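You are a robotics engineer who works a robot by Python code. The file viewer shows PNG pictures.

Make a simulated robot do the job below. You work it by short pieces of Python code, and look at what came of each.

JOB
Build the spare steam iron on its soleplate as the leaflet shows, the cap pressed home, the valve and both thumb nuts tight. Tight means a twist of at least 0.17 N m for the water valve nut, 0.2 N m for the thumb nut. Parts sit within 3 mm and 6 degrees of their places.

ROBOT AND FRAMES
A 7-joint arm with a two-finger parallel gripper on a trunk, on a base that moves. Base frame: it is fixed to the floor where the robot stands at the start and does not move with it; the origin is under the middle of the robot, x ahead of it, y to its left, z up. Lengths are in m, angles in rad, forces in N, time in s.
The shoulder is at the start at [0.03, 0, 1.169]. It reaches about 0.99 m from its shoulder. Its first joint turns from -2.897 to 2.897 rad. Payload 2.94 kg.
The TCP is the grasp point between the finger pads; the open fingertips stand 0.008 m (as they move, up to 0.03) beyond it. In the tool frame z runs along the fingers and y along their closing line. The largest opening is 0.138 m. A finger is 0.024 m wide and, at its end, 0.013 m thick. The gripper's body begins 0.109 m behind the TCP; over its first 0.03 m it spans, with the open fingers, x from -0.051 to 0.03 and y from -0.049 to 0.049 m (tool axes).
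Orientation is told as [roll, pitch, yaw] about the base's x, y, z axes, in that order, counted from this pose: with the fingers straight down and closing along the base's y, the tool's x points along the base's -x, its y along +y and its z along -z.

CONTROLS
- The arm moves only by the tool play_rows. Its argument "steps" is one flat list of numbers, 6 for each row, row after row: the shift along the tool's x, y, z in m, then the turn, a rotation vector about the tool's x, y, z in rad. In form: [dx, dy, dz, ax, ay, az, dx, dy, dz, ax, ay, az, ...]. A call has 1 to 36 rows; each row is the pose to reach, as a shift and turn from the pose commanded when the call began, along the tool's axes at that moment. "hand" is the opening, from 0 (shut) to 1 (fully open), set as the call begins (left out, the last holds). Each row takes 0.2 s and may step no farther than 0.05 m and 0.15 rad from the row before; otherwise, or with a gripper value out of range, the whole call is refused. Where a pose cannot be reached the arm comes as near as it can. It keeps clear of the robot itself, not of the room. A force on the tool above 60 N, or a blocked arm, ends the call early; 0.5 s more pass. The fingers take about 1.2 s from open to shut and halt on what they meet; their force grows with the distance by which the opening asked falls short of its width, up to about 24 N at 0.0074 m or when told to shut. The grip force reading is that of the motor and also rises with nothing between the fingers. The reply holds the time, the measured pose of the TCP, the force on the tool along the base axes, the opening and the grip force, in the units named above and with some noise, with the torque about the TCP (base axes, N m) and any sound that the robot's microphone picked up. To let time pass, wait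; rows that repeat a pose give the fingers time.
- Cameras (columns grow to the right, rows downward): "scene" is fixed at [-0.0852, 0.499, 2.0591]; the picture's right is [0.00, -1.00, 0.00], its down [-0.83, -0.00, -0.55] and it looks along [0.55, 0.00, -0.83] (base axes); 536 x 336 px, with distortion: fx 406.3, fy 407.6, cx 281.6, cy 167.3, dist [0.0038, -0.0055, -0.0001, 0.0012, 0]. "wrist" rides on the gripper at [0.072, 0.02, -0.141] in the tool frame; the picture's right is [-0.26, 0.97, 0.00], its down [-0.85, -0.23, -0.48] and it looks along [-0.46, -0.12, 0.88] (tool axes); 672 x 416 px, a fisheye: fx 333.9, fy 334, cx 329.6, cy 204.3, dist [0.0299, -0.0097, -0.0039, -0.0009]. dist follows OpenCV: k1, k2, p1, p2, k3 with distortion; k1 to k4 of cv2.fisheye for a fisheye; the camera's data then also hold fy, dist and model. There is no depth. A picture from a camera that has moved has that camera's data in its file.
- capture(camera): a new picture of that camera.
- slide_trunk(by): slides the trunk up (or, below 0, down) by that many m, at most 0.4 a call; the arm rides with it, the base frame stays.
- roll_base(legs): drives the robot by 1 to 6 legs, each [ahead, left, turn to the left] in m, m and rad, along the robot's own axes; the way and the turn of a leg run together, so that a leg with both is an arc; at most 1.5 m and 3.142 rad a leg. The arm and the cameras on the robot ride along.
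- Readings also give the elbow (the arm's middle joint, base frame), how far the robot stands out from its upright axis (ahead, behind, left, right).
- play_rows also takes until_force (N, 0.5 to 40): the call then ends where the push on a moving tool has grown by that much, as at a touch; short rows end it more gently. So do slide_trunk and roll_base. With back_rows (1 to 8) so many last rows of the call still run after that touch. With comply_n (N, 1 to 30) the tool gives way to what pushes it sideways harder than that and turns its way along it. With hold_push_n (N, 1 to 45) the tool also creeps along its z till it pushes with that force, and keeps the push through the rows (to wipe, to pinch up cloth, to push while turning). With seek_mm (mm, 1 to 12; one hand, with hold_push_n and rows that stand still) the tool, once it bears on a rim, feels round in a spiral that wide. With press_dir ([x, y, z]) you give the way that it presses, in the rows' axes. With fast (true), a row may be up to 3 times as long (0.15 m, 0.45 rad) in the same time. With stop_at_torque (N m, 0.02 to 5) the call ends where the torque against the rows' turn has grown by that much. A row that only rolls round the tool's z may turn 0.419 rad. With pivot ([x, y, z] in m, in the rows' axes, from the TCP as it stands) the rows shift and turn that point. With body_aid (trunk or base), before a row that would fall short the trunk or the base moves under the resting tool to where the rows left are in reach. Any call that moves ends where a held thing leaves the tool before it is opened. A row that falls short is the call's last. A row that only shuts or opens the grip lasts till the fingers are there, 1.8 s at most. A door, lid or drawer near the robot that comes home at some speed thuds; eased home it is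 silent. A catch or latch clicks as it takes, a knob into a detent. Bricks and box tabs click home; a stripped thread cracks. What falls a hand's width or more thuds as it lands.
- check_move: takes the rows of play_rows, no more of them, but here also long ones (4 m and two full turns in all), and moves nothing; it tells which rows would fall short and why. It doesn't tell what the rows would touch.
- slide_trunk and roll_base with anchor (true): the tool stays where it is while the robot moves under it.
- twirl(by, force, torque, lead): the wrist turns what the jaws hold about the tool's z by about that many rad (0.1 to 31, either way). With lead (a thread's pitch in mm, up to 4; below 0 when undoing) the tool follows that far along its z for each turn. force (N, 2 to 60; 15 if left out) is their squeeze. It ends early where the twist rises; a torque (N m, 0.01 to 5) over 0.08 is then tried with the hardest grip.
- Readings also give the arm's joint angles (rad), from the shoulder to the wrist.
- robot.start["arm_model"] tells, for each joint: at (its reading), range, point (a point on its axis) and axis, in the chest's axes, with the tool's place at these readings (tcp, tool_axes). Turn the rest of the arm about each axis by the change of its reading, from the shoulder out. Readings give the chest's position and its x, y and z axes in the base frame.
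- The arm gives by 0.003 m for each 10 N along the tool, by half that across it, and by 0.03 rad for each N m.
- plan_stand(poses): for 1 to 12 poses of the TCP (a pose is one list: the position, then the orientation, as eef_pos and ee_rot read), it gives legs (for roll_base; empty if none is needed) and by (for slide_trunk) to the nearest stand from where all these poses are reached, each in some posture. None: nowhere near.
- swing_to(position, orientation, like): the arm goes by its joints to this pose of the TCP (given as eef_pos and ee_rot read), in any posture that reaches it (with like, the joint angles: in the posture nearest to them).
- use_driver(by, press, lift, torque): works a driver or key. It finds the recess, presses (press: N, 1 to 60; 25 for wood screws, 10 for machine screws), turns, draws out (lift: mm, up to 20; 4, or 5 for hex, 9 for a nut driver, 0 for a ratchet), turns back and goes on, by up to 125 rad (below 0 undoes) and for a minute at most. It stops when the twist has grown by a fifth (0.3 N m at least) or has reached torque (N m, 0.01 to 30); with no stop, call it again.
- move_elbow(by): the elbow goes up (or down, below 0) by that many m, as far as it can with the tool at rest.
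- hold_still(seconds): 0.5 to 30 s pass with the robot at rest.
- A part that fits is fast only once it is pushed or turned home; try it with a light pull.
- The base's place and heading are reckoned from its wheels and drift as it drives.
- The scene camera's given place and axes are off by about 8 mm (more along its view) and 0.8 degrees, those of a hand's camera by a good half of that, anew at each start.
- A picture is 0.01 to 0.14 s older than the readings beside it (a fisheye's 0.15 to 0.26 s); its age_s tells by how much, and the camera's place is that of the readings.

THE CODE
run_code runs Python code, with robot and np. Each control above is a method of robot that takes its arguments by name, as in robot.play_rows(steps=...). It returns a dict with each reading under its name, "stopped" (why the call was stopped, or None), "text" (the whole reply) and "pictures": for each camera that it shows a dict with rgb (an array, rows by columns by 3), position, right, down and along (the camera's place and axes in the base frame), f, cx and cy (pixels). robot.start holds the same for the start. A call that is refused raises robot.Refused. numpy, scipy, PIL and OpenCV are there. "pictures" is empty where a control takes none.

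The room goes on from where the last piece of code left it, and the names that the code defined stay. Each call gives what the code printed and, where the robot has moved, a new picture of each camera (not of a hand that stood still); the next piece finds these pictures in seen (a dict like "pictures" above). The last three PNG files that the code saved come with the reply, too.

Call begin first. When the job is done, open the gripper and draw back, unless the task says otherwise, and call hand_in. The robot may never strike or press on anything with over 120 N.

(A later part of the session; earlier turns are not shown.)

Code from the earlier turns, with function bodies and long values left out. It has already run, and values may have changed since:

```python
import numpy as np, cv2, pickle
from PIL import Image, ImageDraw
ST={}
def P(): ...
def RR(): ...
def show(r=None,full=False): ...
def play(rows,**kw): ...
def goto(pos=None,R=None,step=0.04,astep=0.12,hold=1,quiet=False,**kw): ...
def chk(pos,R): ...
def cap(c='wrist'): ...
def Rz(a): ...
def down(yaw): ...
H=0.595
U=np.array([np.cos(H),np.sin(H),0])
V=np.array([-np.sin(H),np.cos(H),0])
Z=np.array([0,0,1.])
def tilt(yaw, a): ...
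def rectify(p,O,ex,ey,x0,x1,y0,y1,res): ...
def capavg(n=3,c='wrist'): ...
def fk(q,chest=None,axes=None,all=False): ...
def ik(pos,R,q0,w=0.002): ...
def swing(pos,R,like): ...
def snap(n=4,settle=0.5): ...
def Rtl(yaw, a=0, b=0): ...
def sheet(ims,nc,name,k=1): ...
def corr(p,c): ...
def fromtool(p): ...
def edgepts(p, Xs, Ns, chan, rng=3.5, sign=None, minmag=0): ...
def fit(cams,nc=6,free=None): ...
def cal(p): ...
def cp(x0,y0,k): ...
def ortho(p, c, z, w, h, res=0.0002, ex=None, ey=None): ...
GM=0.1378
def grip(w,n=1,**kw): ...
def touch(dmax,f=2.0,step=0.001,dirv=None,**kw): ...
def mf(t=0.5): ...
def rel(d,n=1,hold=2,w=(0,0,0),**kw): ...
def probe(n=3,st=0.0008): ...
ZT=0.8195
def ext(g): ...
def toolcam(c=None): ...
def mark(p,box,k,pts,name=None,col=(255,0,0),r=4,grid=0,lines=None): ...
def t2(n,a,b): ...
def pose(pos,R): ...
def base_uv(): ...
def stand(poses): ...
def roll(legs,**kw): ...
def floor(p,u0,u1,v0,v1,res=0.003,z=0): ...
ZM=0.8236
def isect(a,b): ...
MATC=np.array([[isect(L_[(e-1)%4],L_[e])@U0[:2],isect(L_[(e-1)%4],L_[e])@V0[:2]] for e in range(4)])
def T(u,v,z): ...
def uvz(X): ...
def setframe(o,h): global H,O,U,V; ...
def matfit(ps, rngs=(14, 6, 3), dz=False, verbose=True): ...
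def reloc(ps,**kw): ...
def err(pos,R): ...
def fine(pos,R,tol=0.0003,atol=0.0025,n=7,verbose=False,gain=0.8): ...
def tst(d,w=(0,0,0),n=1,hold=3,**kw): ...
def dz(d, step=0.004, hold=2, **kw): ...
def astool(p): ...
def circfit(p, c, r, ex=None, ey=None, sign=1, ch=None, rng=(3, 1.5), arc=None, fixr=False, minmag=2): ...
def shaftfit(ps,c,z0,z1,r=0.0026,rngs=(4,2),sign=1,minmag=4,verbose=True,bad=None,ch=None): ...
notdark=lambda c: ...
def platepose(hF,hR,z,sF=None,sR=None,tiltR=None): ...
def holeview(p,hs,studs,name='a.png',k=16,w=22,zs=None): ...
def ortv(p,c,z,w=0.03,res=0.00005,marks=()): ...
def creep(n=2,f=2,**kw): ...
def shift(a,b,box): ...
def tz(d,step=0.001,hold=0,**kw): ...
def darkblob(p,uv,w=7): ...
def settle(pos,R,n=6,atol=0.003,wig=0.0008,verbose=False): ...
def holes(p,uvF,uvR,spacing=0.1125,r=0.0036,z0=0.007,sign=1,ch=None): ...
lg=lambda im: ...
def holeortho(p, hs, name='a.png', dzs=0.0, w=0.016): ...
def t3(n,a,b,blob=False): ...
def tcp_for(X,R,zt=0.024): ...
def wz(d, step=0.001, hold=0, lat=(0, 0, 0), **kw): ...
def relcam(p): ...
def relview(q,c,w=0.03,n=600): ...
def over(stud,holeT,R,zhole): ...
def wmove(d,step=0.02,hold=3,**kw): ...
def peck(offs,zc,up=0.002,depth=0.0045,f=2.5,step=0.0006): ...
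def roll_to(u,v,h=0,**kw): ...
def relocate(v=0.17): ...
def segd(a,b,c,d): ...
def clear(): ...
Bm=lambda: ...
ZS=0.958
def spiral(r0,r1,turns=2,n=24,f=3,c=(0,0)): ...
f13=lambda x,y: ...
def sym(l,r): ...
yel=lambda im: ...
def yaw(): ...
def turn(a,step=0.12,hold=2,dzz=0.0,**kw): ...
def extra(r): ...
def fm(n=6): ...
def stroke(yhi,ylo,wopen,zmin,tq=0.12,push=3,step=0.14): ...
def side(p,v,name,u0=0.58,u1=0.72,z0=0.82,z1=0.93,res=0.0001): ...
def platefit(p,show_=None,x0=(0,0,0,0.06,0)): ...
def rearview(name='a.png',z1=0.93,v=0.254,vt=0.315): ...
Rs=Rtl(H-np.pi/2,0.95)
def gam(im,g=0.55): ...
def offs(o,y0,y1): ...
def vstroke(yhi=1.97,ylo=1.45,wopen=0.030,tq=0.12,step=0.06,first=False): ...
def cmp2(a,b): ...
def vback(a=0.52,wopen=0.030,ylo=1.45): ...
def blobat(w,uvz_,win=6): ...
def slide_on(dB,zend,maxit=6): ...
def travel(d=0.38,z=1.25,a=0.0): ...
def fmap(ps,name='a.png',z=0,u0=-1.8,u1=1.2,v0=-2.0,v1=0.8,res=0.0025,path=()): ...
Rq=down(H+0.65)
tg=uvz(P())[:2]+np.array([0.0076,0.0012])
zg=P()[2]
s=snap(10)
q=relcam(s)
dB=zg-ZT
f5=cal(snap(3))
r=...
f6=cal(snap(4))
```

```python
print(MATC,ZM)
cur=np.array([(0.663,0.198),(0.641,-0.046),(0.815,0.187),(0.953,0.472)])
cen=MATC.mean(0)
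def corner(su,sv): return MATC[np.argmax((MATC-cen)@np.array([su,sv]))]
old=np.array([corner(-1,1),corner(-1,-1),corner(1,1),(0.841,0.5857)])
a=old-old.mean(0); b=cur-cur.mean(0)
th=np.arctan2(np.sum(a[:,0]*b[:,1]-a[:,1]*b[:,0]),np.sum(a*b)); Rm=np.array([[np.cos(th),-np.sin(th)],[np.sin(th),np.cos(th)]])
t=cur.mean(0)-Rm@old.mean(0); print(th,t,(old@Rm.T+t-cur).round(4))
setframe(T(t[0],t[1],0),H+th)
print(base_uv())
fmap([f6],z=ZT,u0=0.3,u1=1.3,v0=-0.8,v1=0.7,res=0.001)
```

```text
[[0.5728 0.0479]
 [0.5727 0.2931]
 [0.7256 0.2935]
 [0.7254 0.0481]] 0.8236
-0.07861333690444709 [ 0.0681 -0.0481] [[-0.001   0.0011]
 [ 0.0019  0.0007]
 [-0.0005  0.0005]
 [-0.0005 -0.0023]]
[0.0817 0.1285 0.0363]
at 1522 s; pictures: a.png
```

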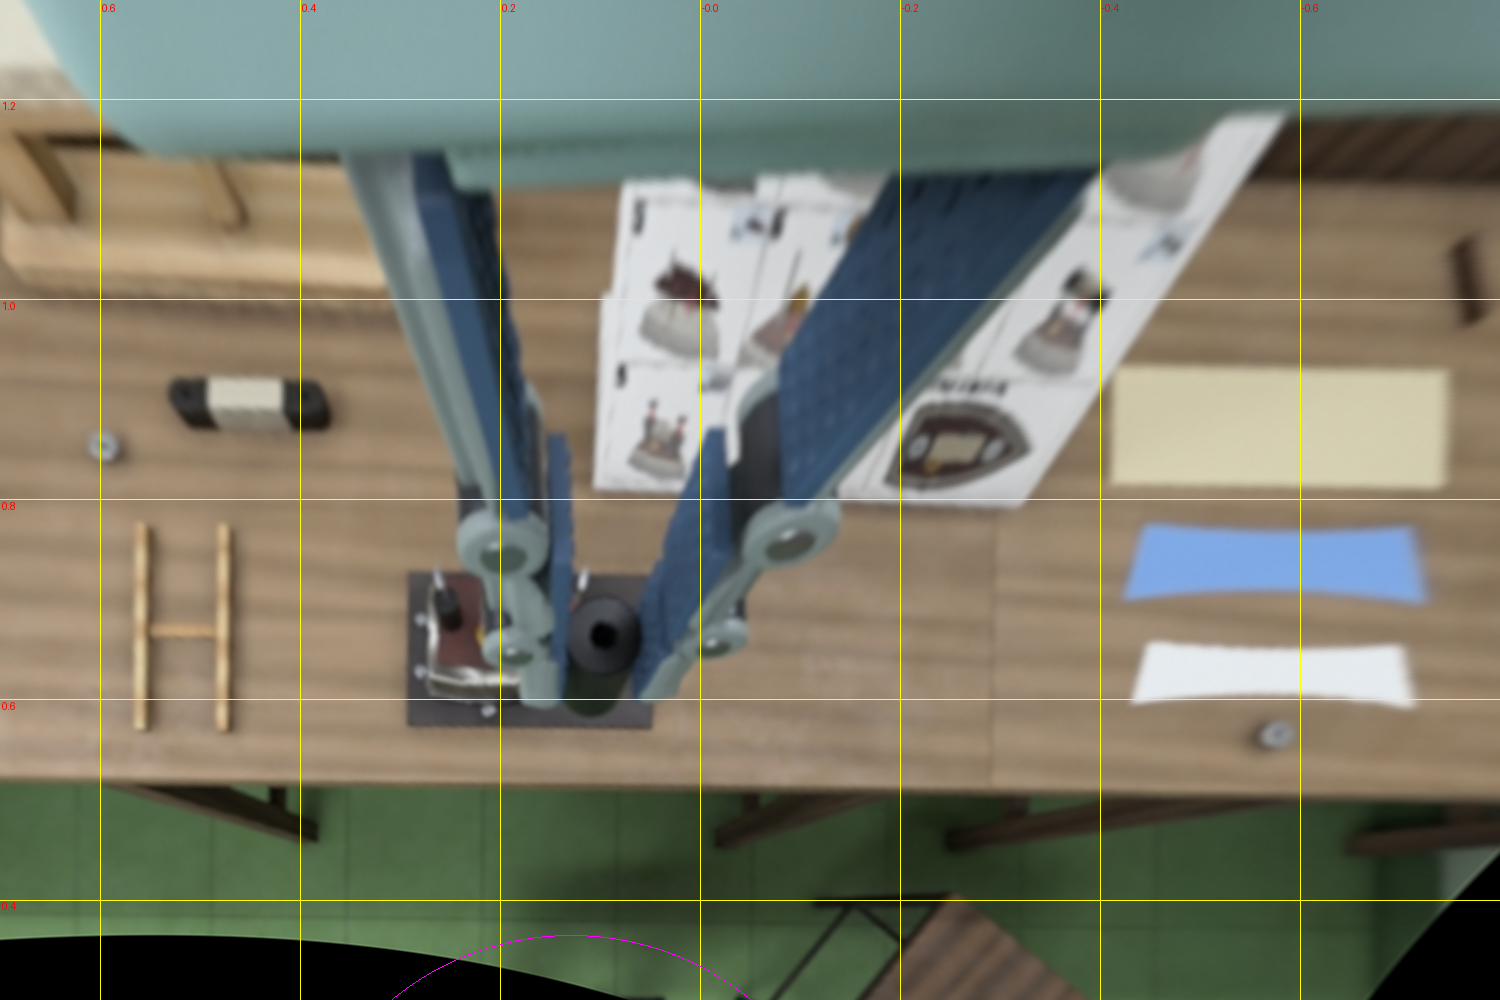

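```python
roll_to(0.27,0.14,base_uv()[2])
ps=[]
for u_,v_,z_ in ((0.74,0.18,1.08),(0.73,0.16,1.06)):
    goto(T(u_,v_,z_),Rtl(H,-0.1),astep=0.14,quiet=True); ps.append(cal(snap()))
matfit(ps,dz=True); reloc(ps); print(base_uv())
Rp=down(H)
goto(T(0.649+0.012,0.1278,1.05),Rp,quiet=True)
goto(T(0.649+0.012,0.1278,ZS+dB+0.01),Rp,step=0.01,until_force=3,quiet=True)
settle(T(0.649+0.012,0.1278,ZS+dB+0.01),Rp,4)
s=snap(10); q=relcam(s); z=P()[2]; print(uvz(P()),ST['ee_rot'],dB)
Image.fromarray(np.hstack([gam(relview(q,[-0.012,0,ZS-z],0.04)),gam(relview(q,[-0.012,0,0.8805-z],0.04)),gam(relview(q,[0,0,-dB],0.04))])).save('a.png')
```

```text
dt 1.8 [0.2714 0.144  0.0393] None [0.435, 0.283, 0.288, 0.283]
mat: du,dv mm [-3.19 -1.6 ] dth -0.0147 dz -0.2 n [12 45 60 60] rms 0.62
mat: du,dv mm [-3.2  -1.56] dth -0.0146 dz 0.0 n [12 45 60 60] rms 0.62
[0.2756 0.1402 0.0539]
settled; rot err [0.3 3.6 1.1] res [ 0.2  -0.65  0.1 ]
[0.6599 0.1279 1.0147] [-0.002, -0.003, 0.493] 0.046699999999999964
at 1539 s; pictures: scene, wrist, a.png
```

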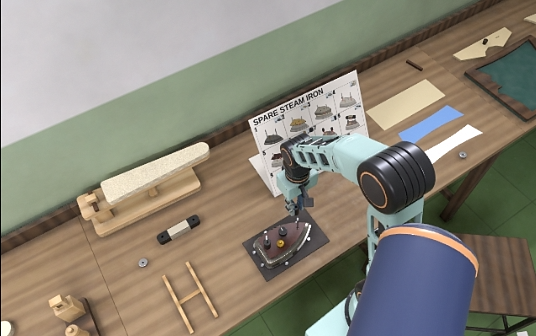

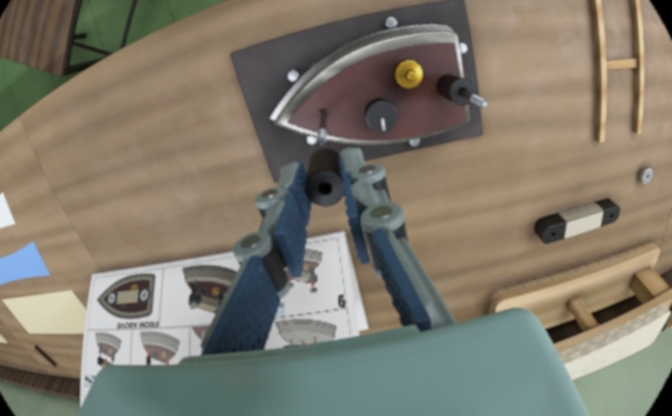

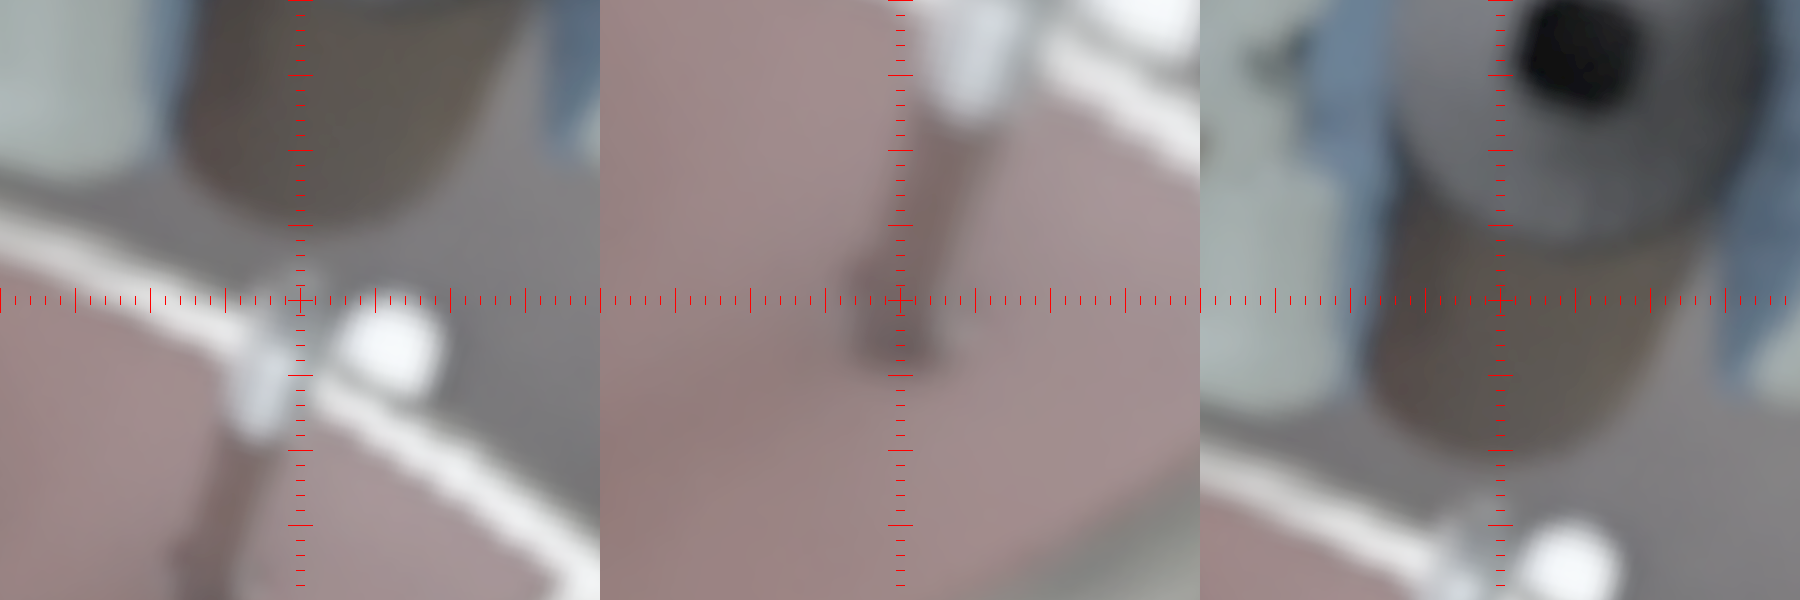

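```python
tg=uvz(P())[:2]+np.array([-0.0119,0.0005])
wmove([-0.0119,0.0005,-0.004]); settle(T(*tg,ZS+dB+0.004),Rp,4)
r=wz(0.02,0.001,until_force=2.5); print(P()[2]-dB)
if r['stopped']: r=spiral(0.0003,0.0012,turns=2,n=18,f=3); print(P()[2]-dB)
if P()[2]-dB<0.95: slide_on(dB,0.8805)
```

```text
settled; rot err [ 0.3  3.6 -5.9] res [-0.5   0.6  -0.25]
wz [0.6481 0.129  0.99  ] F [0.6, 0.3, -0.5] M [0.03, -0.04, 0.02] gap 0.0215 
0.9433
wz [0.6473 0.128  0.9436] F [0.2, -0.2, -0.6] M [0.0, -0.05, 0.02] gap 0.0215 stopped in row 25: the force on the tool changed by as much 
spiral [0.6478 0.1281 0.9334] d [  0.5   0.2 -10.2] F [2.1, 0.5, 0.3] None
wz [0.6482 0.1283 0.9292] F [0.3, 0.4, -0.1] M [0.02, -0.01, -0.03] gap 0.0215 stopped in row 12: the force on the tool changed by as much 

spiral [0.6481 0.128  0.9291] d [-0.1 -0.3 -0.1] F [3.0, -0.7, 3.0] None
wz [0.6481 0.1281 0.9292] F [0.8, 0.8, 1.5] M [0.01, -0.07, 0.02] gap 0.0215 stopped in row 2: the force on the tool changed by as much a

spiral [0.6481 0.128  0.9291] d [-0.  -0.1 -0.1] F [1.7, -0.3, 2.4] None
wz [0.6481 0.1281 0.9292] F [0.8, -0.3, 1.2] M [-0.02, -0.06, 0.01] gap 0.0215 stopped in row 2: the force on the tool changed by as much a

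spiral [0.6481 0.1281 0.9291] d [-0.1  0.  -0.1] F [2.5, 0.3, 3.3] None
wz [0.6482 0.1282 0.9292] F [0.4, 0.7, 0.7] M [0.01, -0.03, 0.01] gap 0.0215 stopped in row 2: the force on the tool changed by as much a

spiral [0.6481 0.1281 0.9291] d [-0.1 -0.  -0.1] F [2.8, -0.6, 2.6] None
wz [0.6481 0.1282 0.9292] F [0.4, 1.3, 0.7] M [0.03, -0.03, -0.01] gap 0.0215 stopped in row 3: the force on the tool changed by as much a

spiral [0.6481 0.1281 0.9291] d [-0.  -0.1 -0.1] F [3.1, -0.4, 2.9] None
bottom at 0.8824000000000001
at 1585 s; pictures: scene, wrist
```

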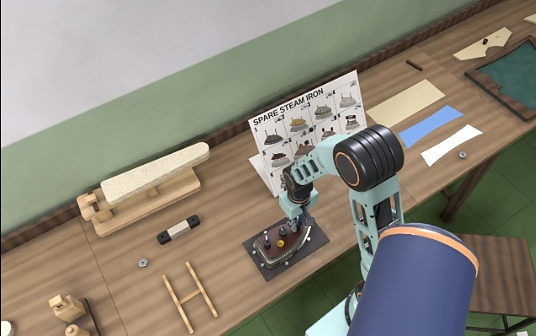

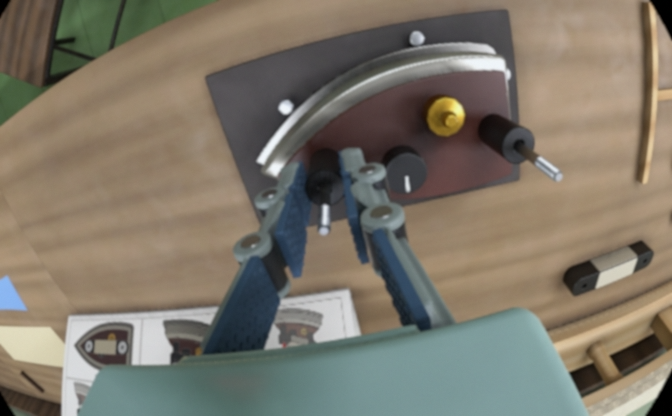

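```python
s=snap(8); q=relcam(s); z=P()[2]
Image.fromarray(np.hstack([gam(relview(q,[0,0,0.8555-zg],0.04)),gam(relview(q,[0,0,ZT-zg],0.04))])).save('c.png')
r=grip(0.030,3); print(extra(r))
r=wz(-0.085,0.006); print(extra(r))
print(Rs, ST['joint angles'])
```

```text
wz [0.647  0.1298 1.0108] F [0.0, -1.0, -0.1] M [-0.03, 0.01, 0.01] gap 0.03 

[[-0.3223  0.8324  0.4507]
 [ 0.4842  0.5541 -0.6771]
 [-0.8134  0.     -0.5817]] [0.122, 0.15, 0.038, 2.267, -0.016, 0.726, -0.024]
at 1590 s; pictures: scene, wrist, c.png
```

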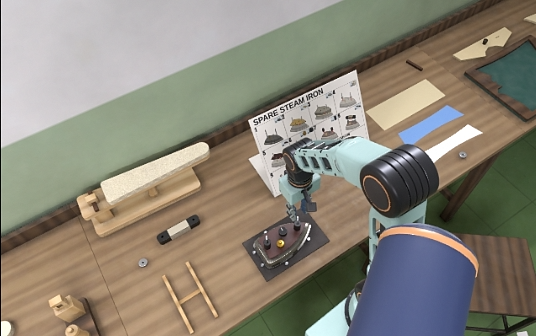

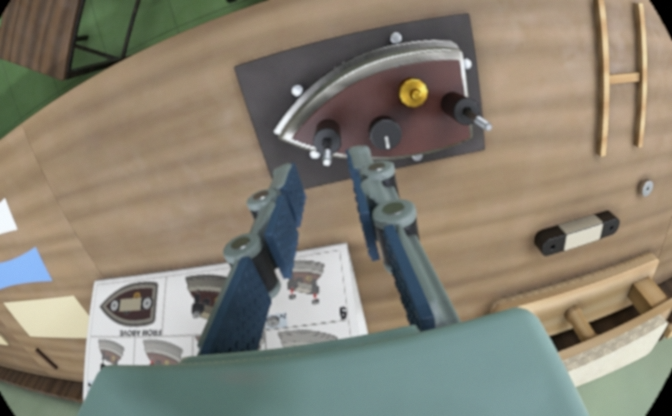

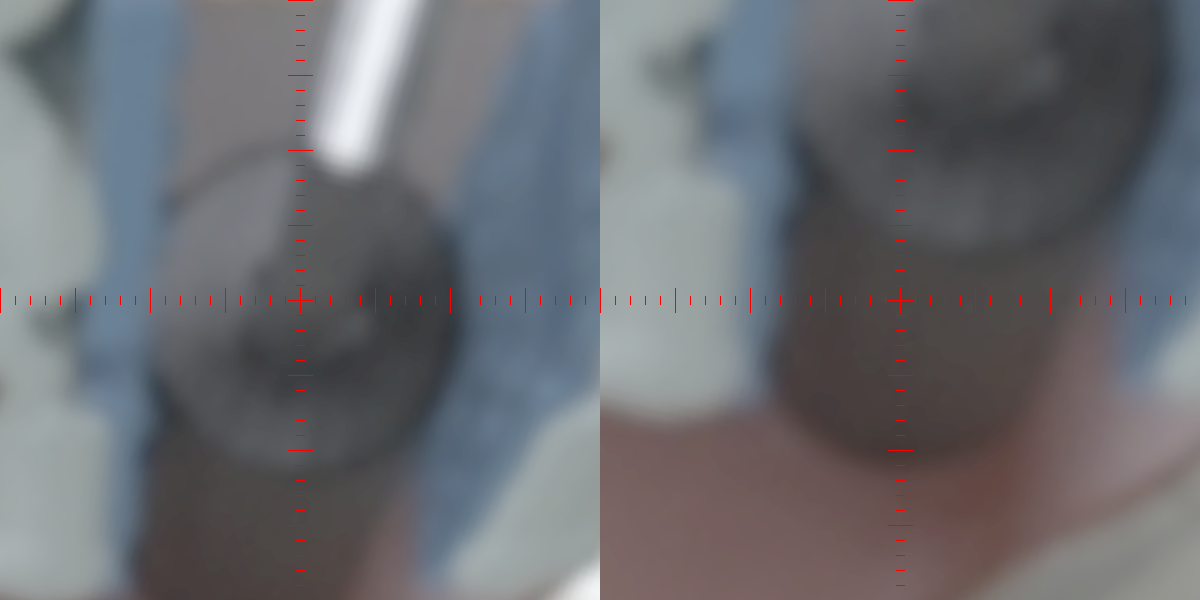

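```python
goto(T(0.66,0.16,1.06),down(H),quiet=True); grip(GM)
roll_to(0.02,0.19,base_uv()[2])
Rside=Rtl(H,0.95)
print(chk(T(0.56,0.165,0.93),Rside)[:300])
goto(T(0.54,0.165,1.0),Rside,astep=0.12,quiet=True)
goto(T(0.57,0.165,0.93),Rside,step=0.01,until_force=4,quiet=True)
sv=cal(snap(10)); print(uvz(sv['position']),ST['joint angles'])
def sideU(p,u,name=None,v0=0.07,v1=0.29,z0=0.82,z1=0.98,res=0.00015):
    im=rectify(p,T(u,0,0),-V,Z,-v1,-v0,z0,z1,res); I=Image.fromarray(im); d=ImageDraw.Draw(I)
    for z in np.arange(z0,z1,0.01):
        for x in (0,I.width-25): d.line([x,(z1-z)/res,x+25,(z1-z)/res],fill=(255,0,0))
        d.text((27,(z1-z)/res-5),'%.2f'%z,fill=(255,0,0))
    if name: I.save(name)
    return np.array(I)
sideU(sv,0.649,'a.png');
```

```text
dt 2.1 [0.0142 0.1926 0.0519] None [0.439, 0.283, 0.288, 0.283]
every row is in reach
[0.401  0.1858 0.9556] [0.426, 0.688, 0.291, 2.412, -0.014, -0.871, -0.225]
at 1601 s; pictures: scene, wrist, a.png
```

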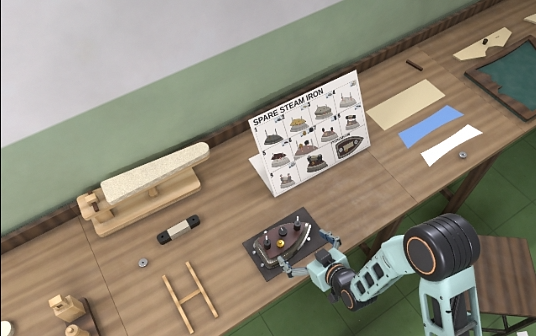

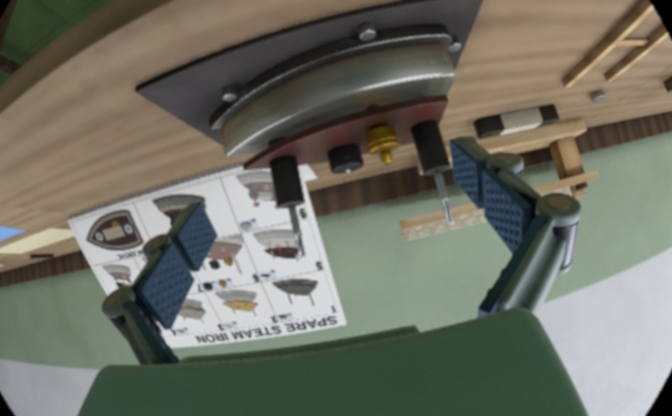

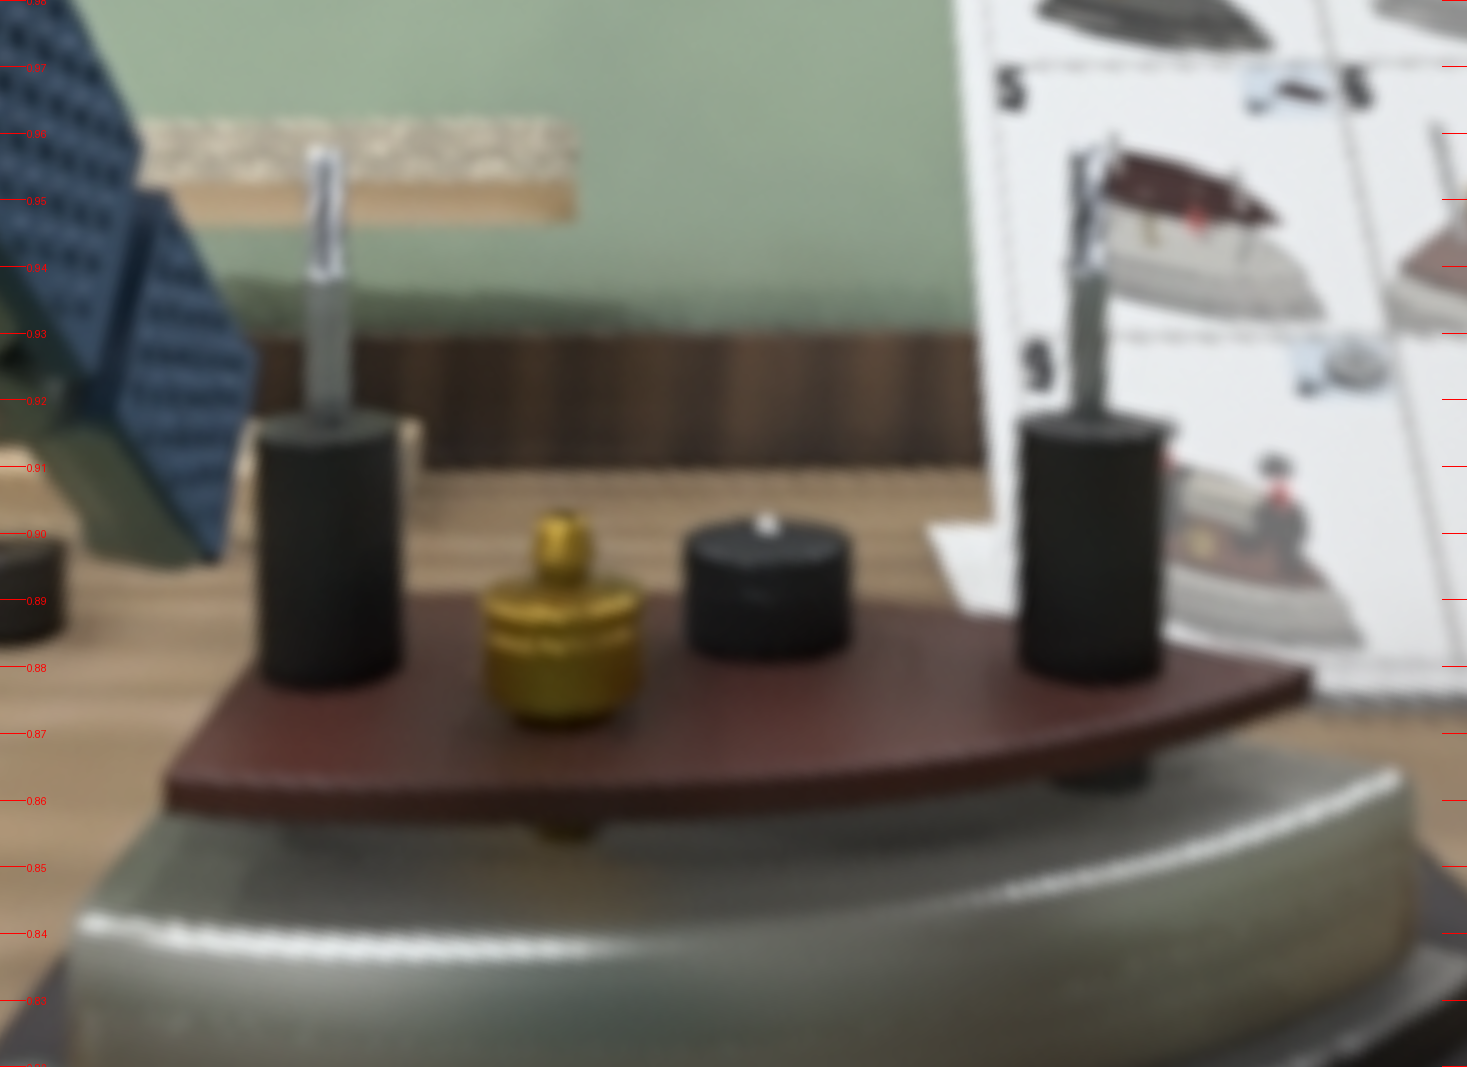

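```python
goto(T(0.54,0.165,1.02),Rside,step=0.02,quiet=True)
goto(T(0.50,0.22,1.12),down(H),quiet=True)
roll_to(0.25,0.30,base_uv()[2])
ps=[]
for u_,v_,z_ in ((0.70,0.18,1.05),(0.69,0.17,1.03)):
    goto(T(u_,v_,z_),Rtl(H,-0.2),astep=0.14,quiet=True); ps.append(cal(snap()))
reloc(ps); print(base_uv())
goto(T(0.78,0.42,1.05),Rtl(H+0.1,0.3),quiet=True)
goto(T(0.86,0.425,0.93),Rtl(H+0.1,0.6),step=0.02,quiet=True)
sh=cal(snap(10)); print(uvz(sh['position']))
sideU(sh,0.8635,'a.png',v0=0.35,v1=0.53,z0=0.80,z1=0.89)
Image.open('l2.png').crop((1040,120,1330,340)).resize((1160,880),Image.LANCZOS).save('b.png')
```

```text
dt 2.2 [0.2526 0.3024 0.0489] None [0.538, 0.283, 0.288, 0.283]
mat: du,dv mm [-2.98 -4.14] dth -0.005 dz 0.0 n [60 60 60 60] rms 0.28
[0.2554 0.3048 0.0539]
[0.7094 0.4307 1.0113]
at 1616 s; pictures: scene, wrist, a.png, b.png
```

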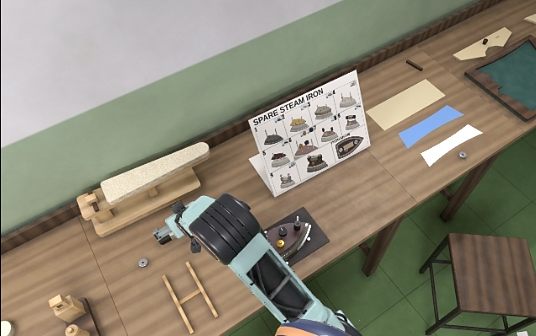

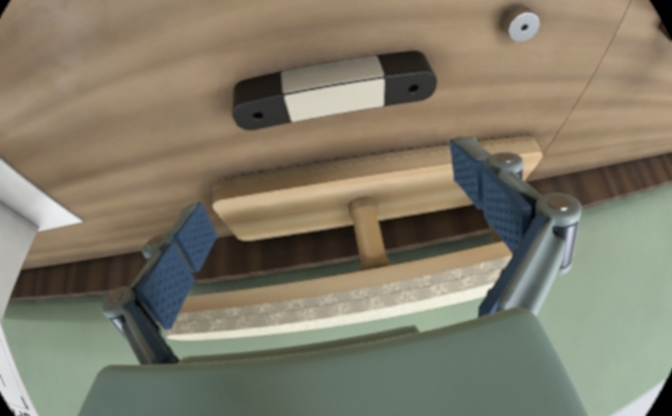

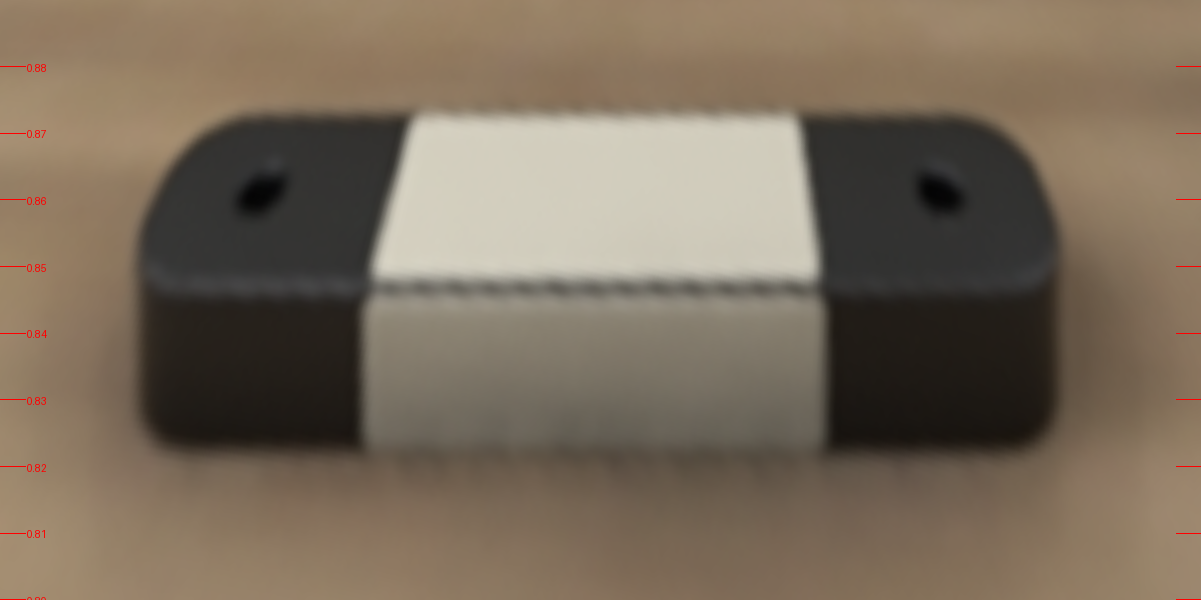

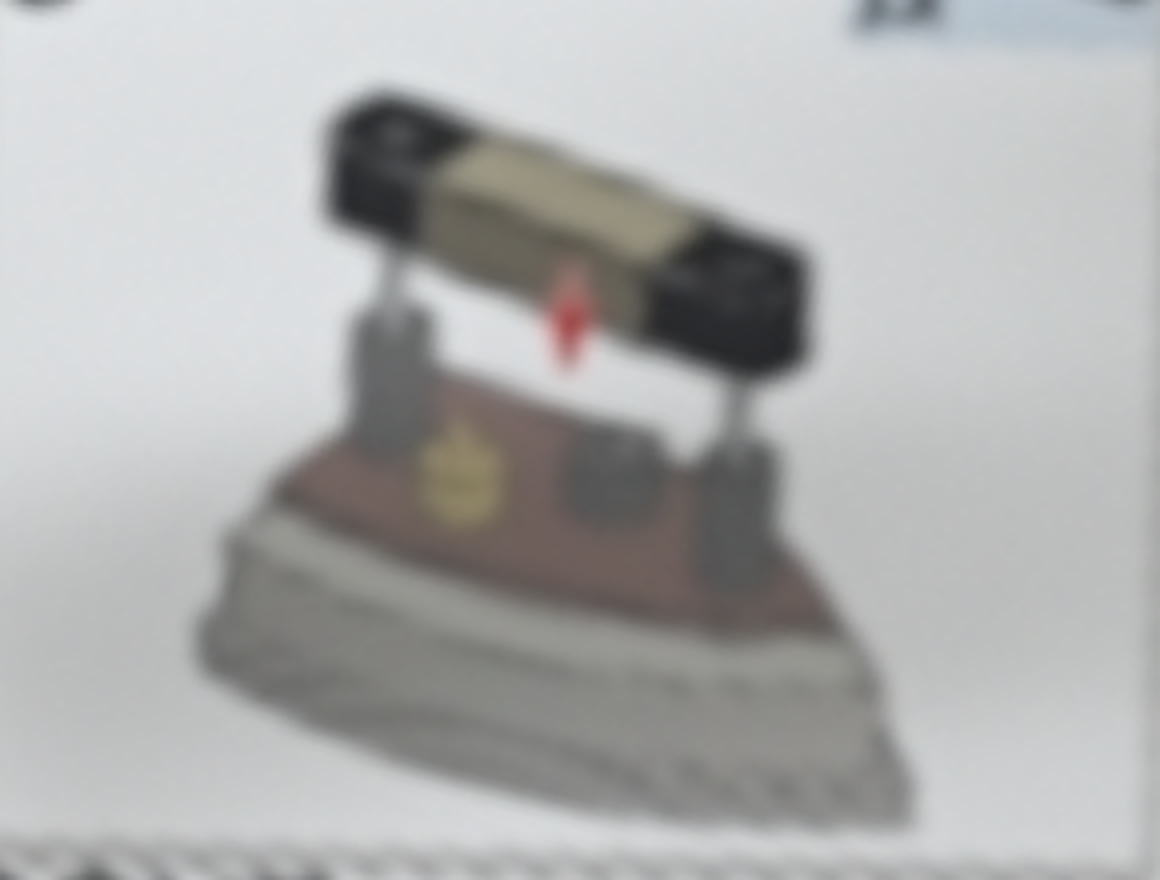

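```python
Rh=down(H+np.pi/2)
goto(T(0.85,0.43,0.98),Rtl(H+0.3,0.2),step=0.02,quiet=True); grip(0.055)
goto(T(0.86,0.44,0.98),Rh,quiet=True)
goto(T(0.8785,0.4416,0.91),Rh,step=0.01,until_force=3,quiet=True)
settle(T(0.8785,0.4416,0.90),Rh,3)
s=snap(10); q=relcam(s); z=P()[2]; print(uvz(P()),yaw())
def hview(q,dz,w=0.04,h=0.05625): return np.hstack([gam(relview(q,[0,h,dz],w)),gam(relview(q,[0,0,dz],w)),gam(relview(q,[0,-h,dz],w))])
Image.fromarray(hview(q,0.8447-z)).save('a.png')
```

```text
settled; rot err [-1.7 -5.4  2.9] res [-0.1  0.1  0.4]
[0.8784 0.4418 0.9007] 1.5679193763311003
at 1632 s; pictures: scene, wrist, a.png
```

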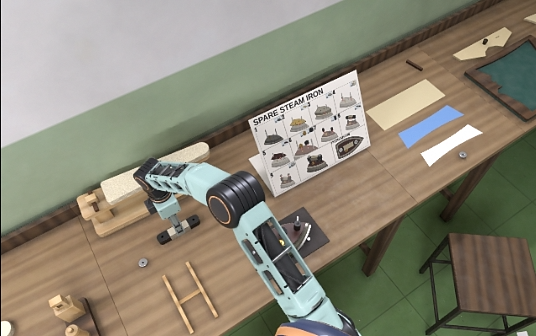

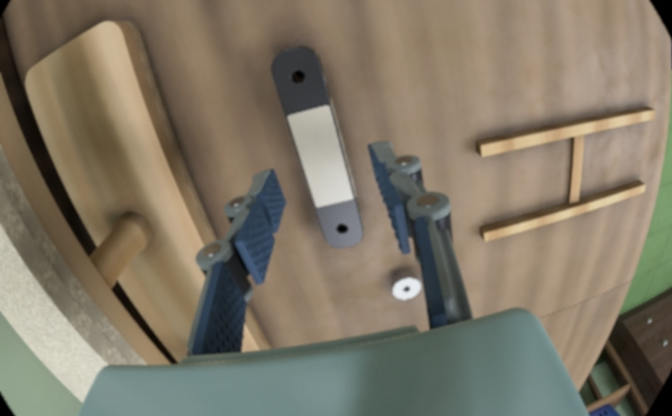

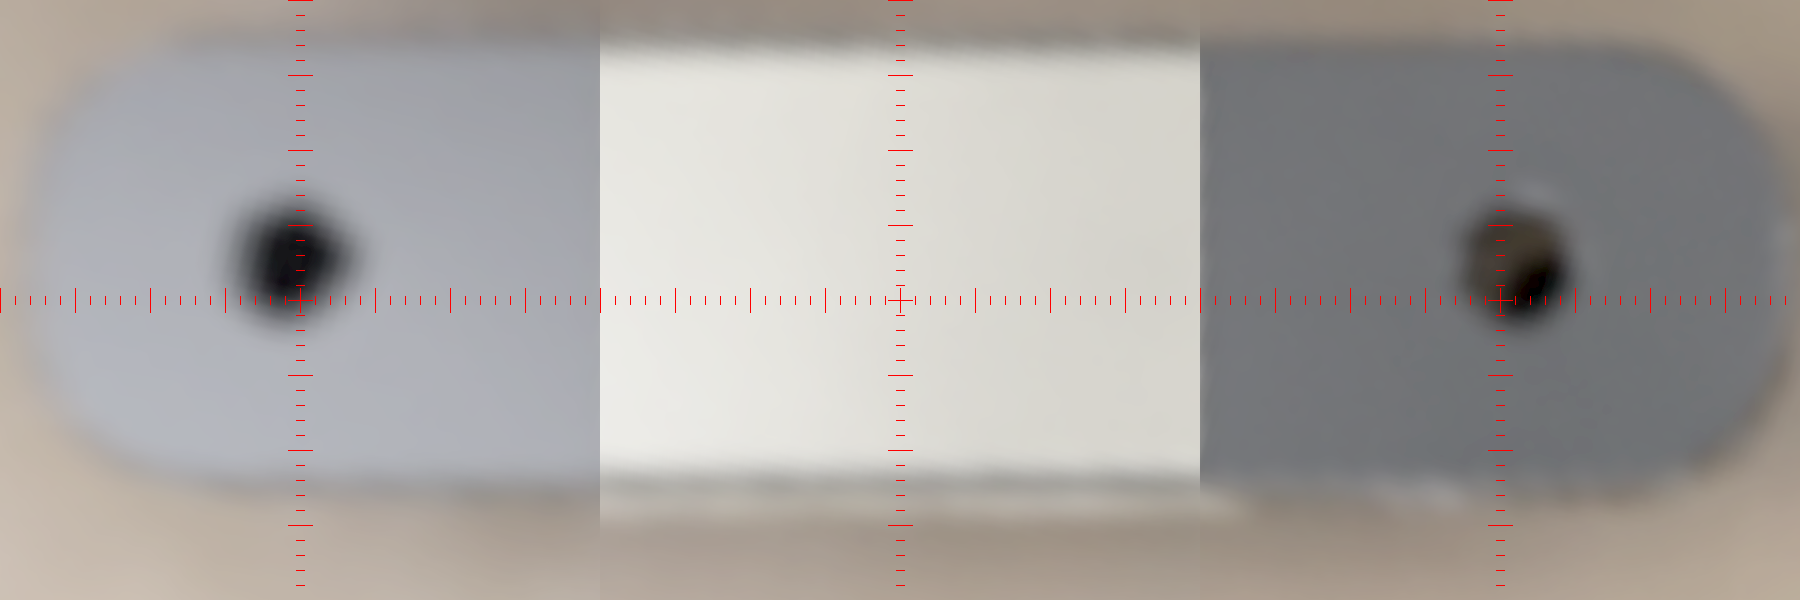

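```python
tg=uvz(P())[:2]+np.array([0.0021,-0.0012])
goto(T(*tg,0.860),Rh,step=0.005,until_force=3,quiet=True)
settle(T(*tg,0.8575),Rh,3)
F0=mf(1)
r=grip(0.0,3); show(r); zg=P()[2]; Rg=RR(); print(mf(),zg)
s0=snap(8)
wz(-0.03,0.005,hold=2); print(mf(1)-F0)
s=snap(10); q=relcam(s); q0=relcam(s0)
Image.fromarray(np.vstack([hview(q0,0.8475-zg),hview(q,0.8475-zg)])).save('a.png')
print(ST['ee_rot'],yaw())
```

```text
settled; rot err [ 0.3  3.6 -4.1] res [0.2 1.8 0.1]
t 1643.8 pos [0.6379, 0.8046, 0.8576] rot [0.003, -0.001, 2.057] F [0.3, -0.3, -0.3] M [0.05, -0.01, -0.04] gap 0.0301 gf 24.6 stop None
    mean force: [-0.05, 0.26, 0.27] | joints allow a turn about the tool's z of: [4.887, -2.094]
[ 0.3   0.02 -0.04] 0.8576
wz [0.88   0.4412 0.8869] F [-0.23, 0.32, -1.3] M [0.0, 0.0, -0.03] gap 0.0301 
[ 0.06 -0.14 -1.21]
[0.003, -0.002, 2.057] 1.5679193763311012
at 1648 s; pictures: scene, wrist, a.png
```

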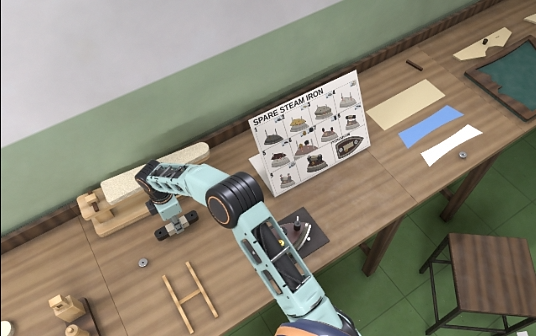

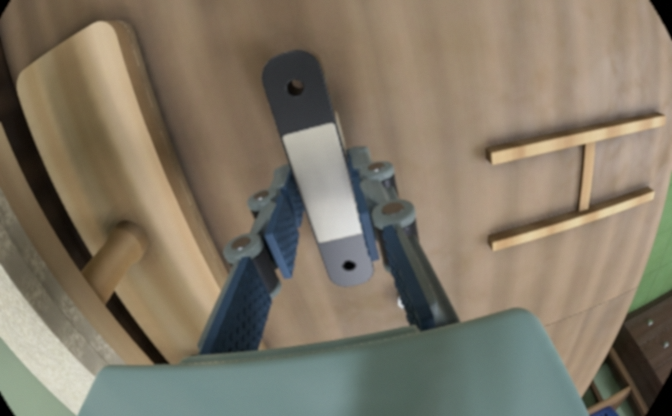

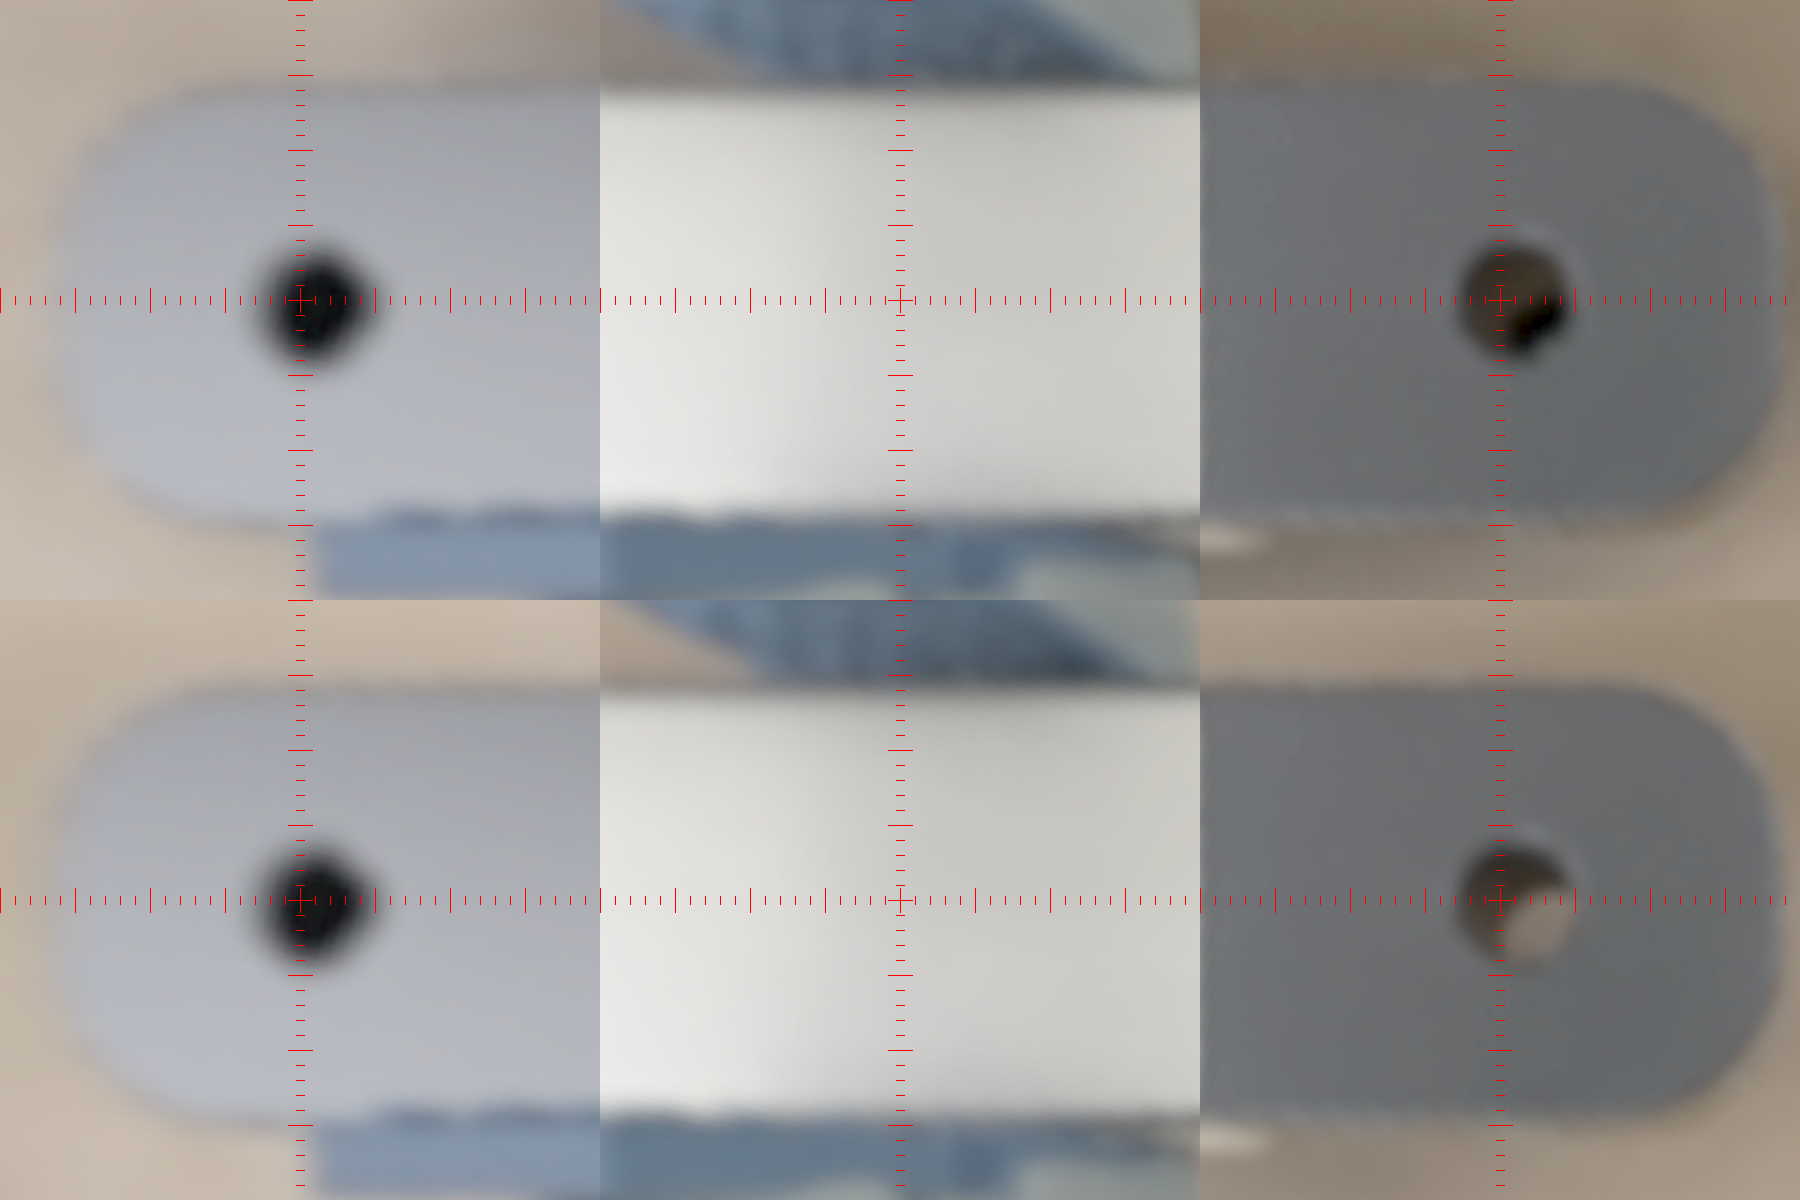

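```python
dB=zg-ZT
cH=np.array([0.6492+0.00035,0.18355+0.0011])
goto(T(0.86,0.43,1.04),Rh,quiet=True)
goto(T(cH[0]-0.032,cH[1],1.04),Rh,step=0.03,quiet=True)
goto(T(cH[0]-0.032,cH[1],ZS+dB+0.008),Rh,step=0.01,until_force=3,quiet=True)
settle(T(cH[0]-0.032,cH[1],ZS+dB+0.008),Rh,4)
s=snap(10); q=relcam(s); z=P()[2]; print(uvz(P()),ST['ee_rot'],yaw())
A=np.hstack([relview(q,[0.032,0.05625,ZS-z],0.03),relview(q,[0.032,-0.05625,ZS-z],0.03)])
B=np.hstack([relview(q,[0,0.05625,0.8475-zg],0.03),relview(q,[0,-0.05625,0.8475-zg],0.03)])
Image.fromarray(gam(np.vstack([A,B]))).save('a.png')
```

```text
settled; rot err [ 0.1 -2.2 -3.1] res [-0.35 -0.1  -0.65]
[0.6197 0.1853 1.0038] [0.002, -0.001, 2.062] 1.5729193763311011
at 1663 s; pictures: scene, wrist, a.png
```

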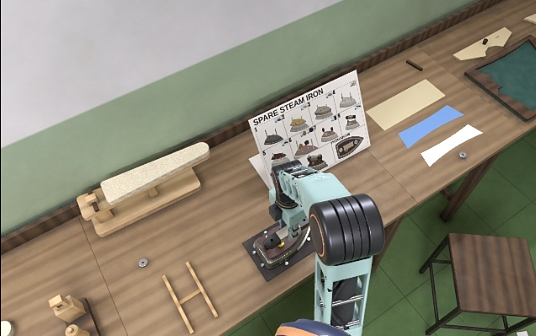

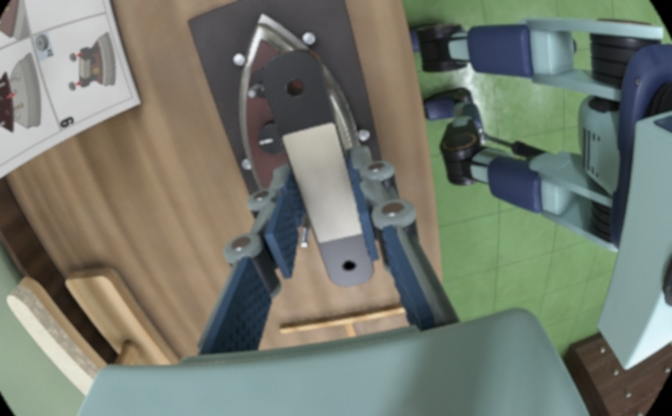

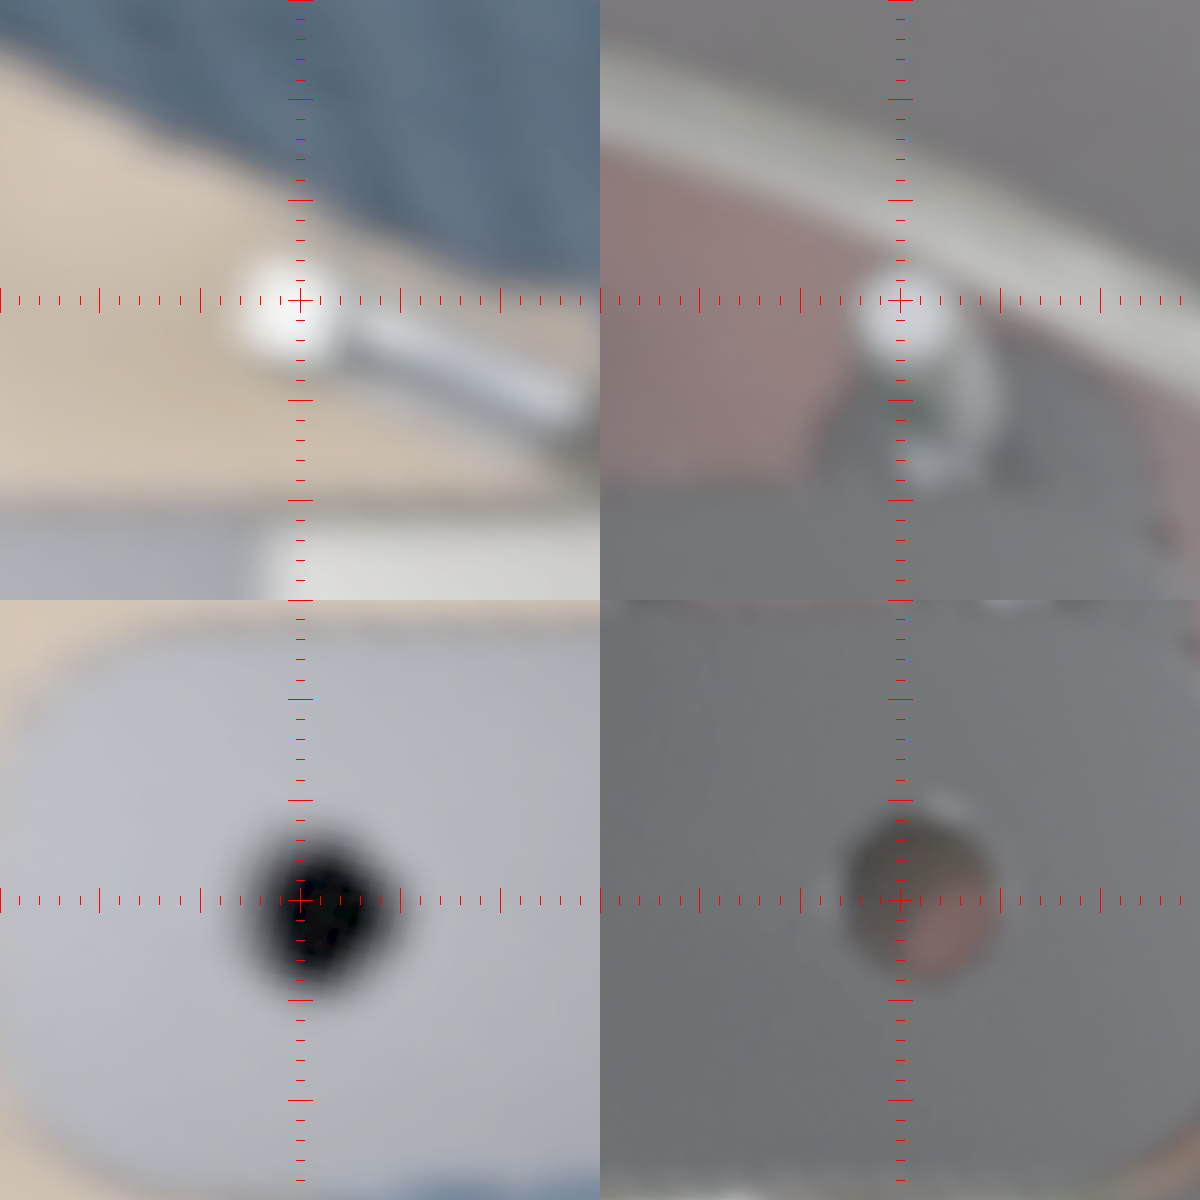

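```python
Ra=RR(); d=Ra.T@(U*0.0312+V*0.00065-Z*0.004)
play([list(np.r_[d*k/4,0,0,0.006*k/4]) for k in (1,2,3,4,4,4,4)])
s=snap(10); q=relcam(s); z=P()[2]; print(uvz(P()),ST['ee_rot'],yaw())
A=np.hstack([relview(q,[0,-0.05725,0.959-z],0.02),relview(q,[0,-0.05725,-dB],0.02),relview(q,[0,-0.05725,0.8475-zg],0.02)])
Image.fromarray(gam(A)).save('a.png')
```

```text
[0.6486 0.1844 0.9991] [0.004, 0.002, 2.056] 1.566919376331101
at 1665 s; pictures: scene, wrist, a.png
```

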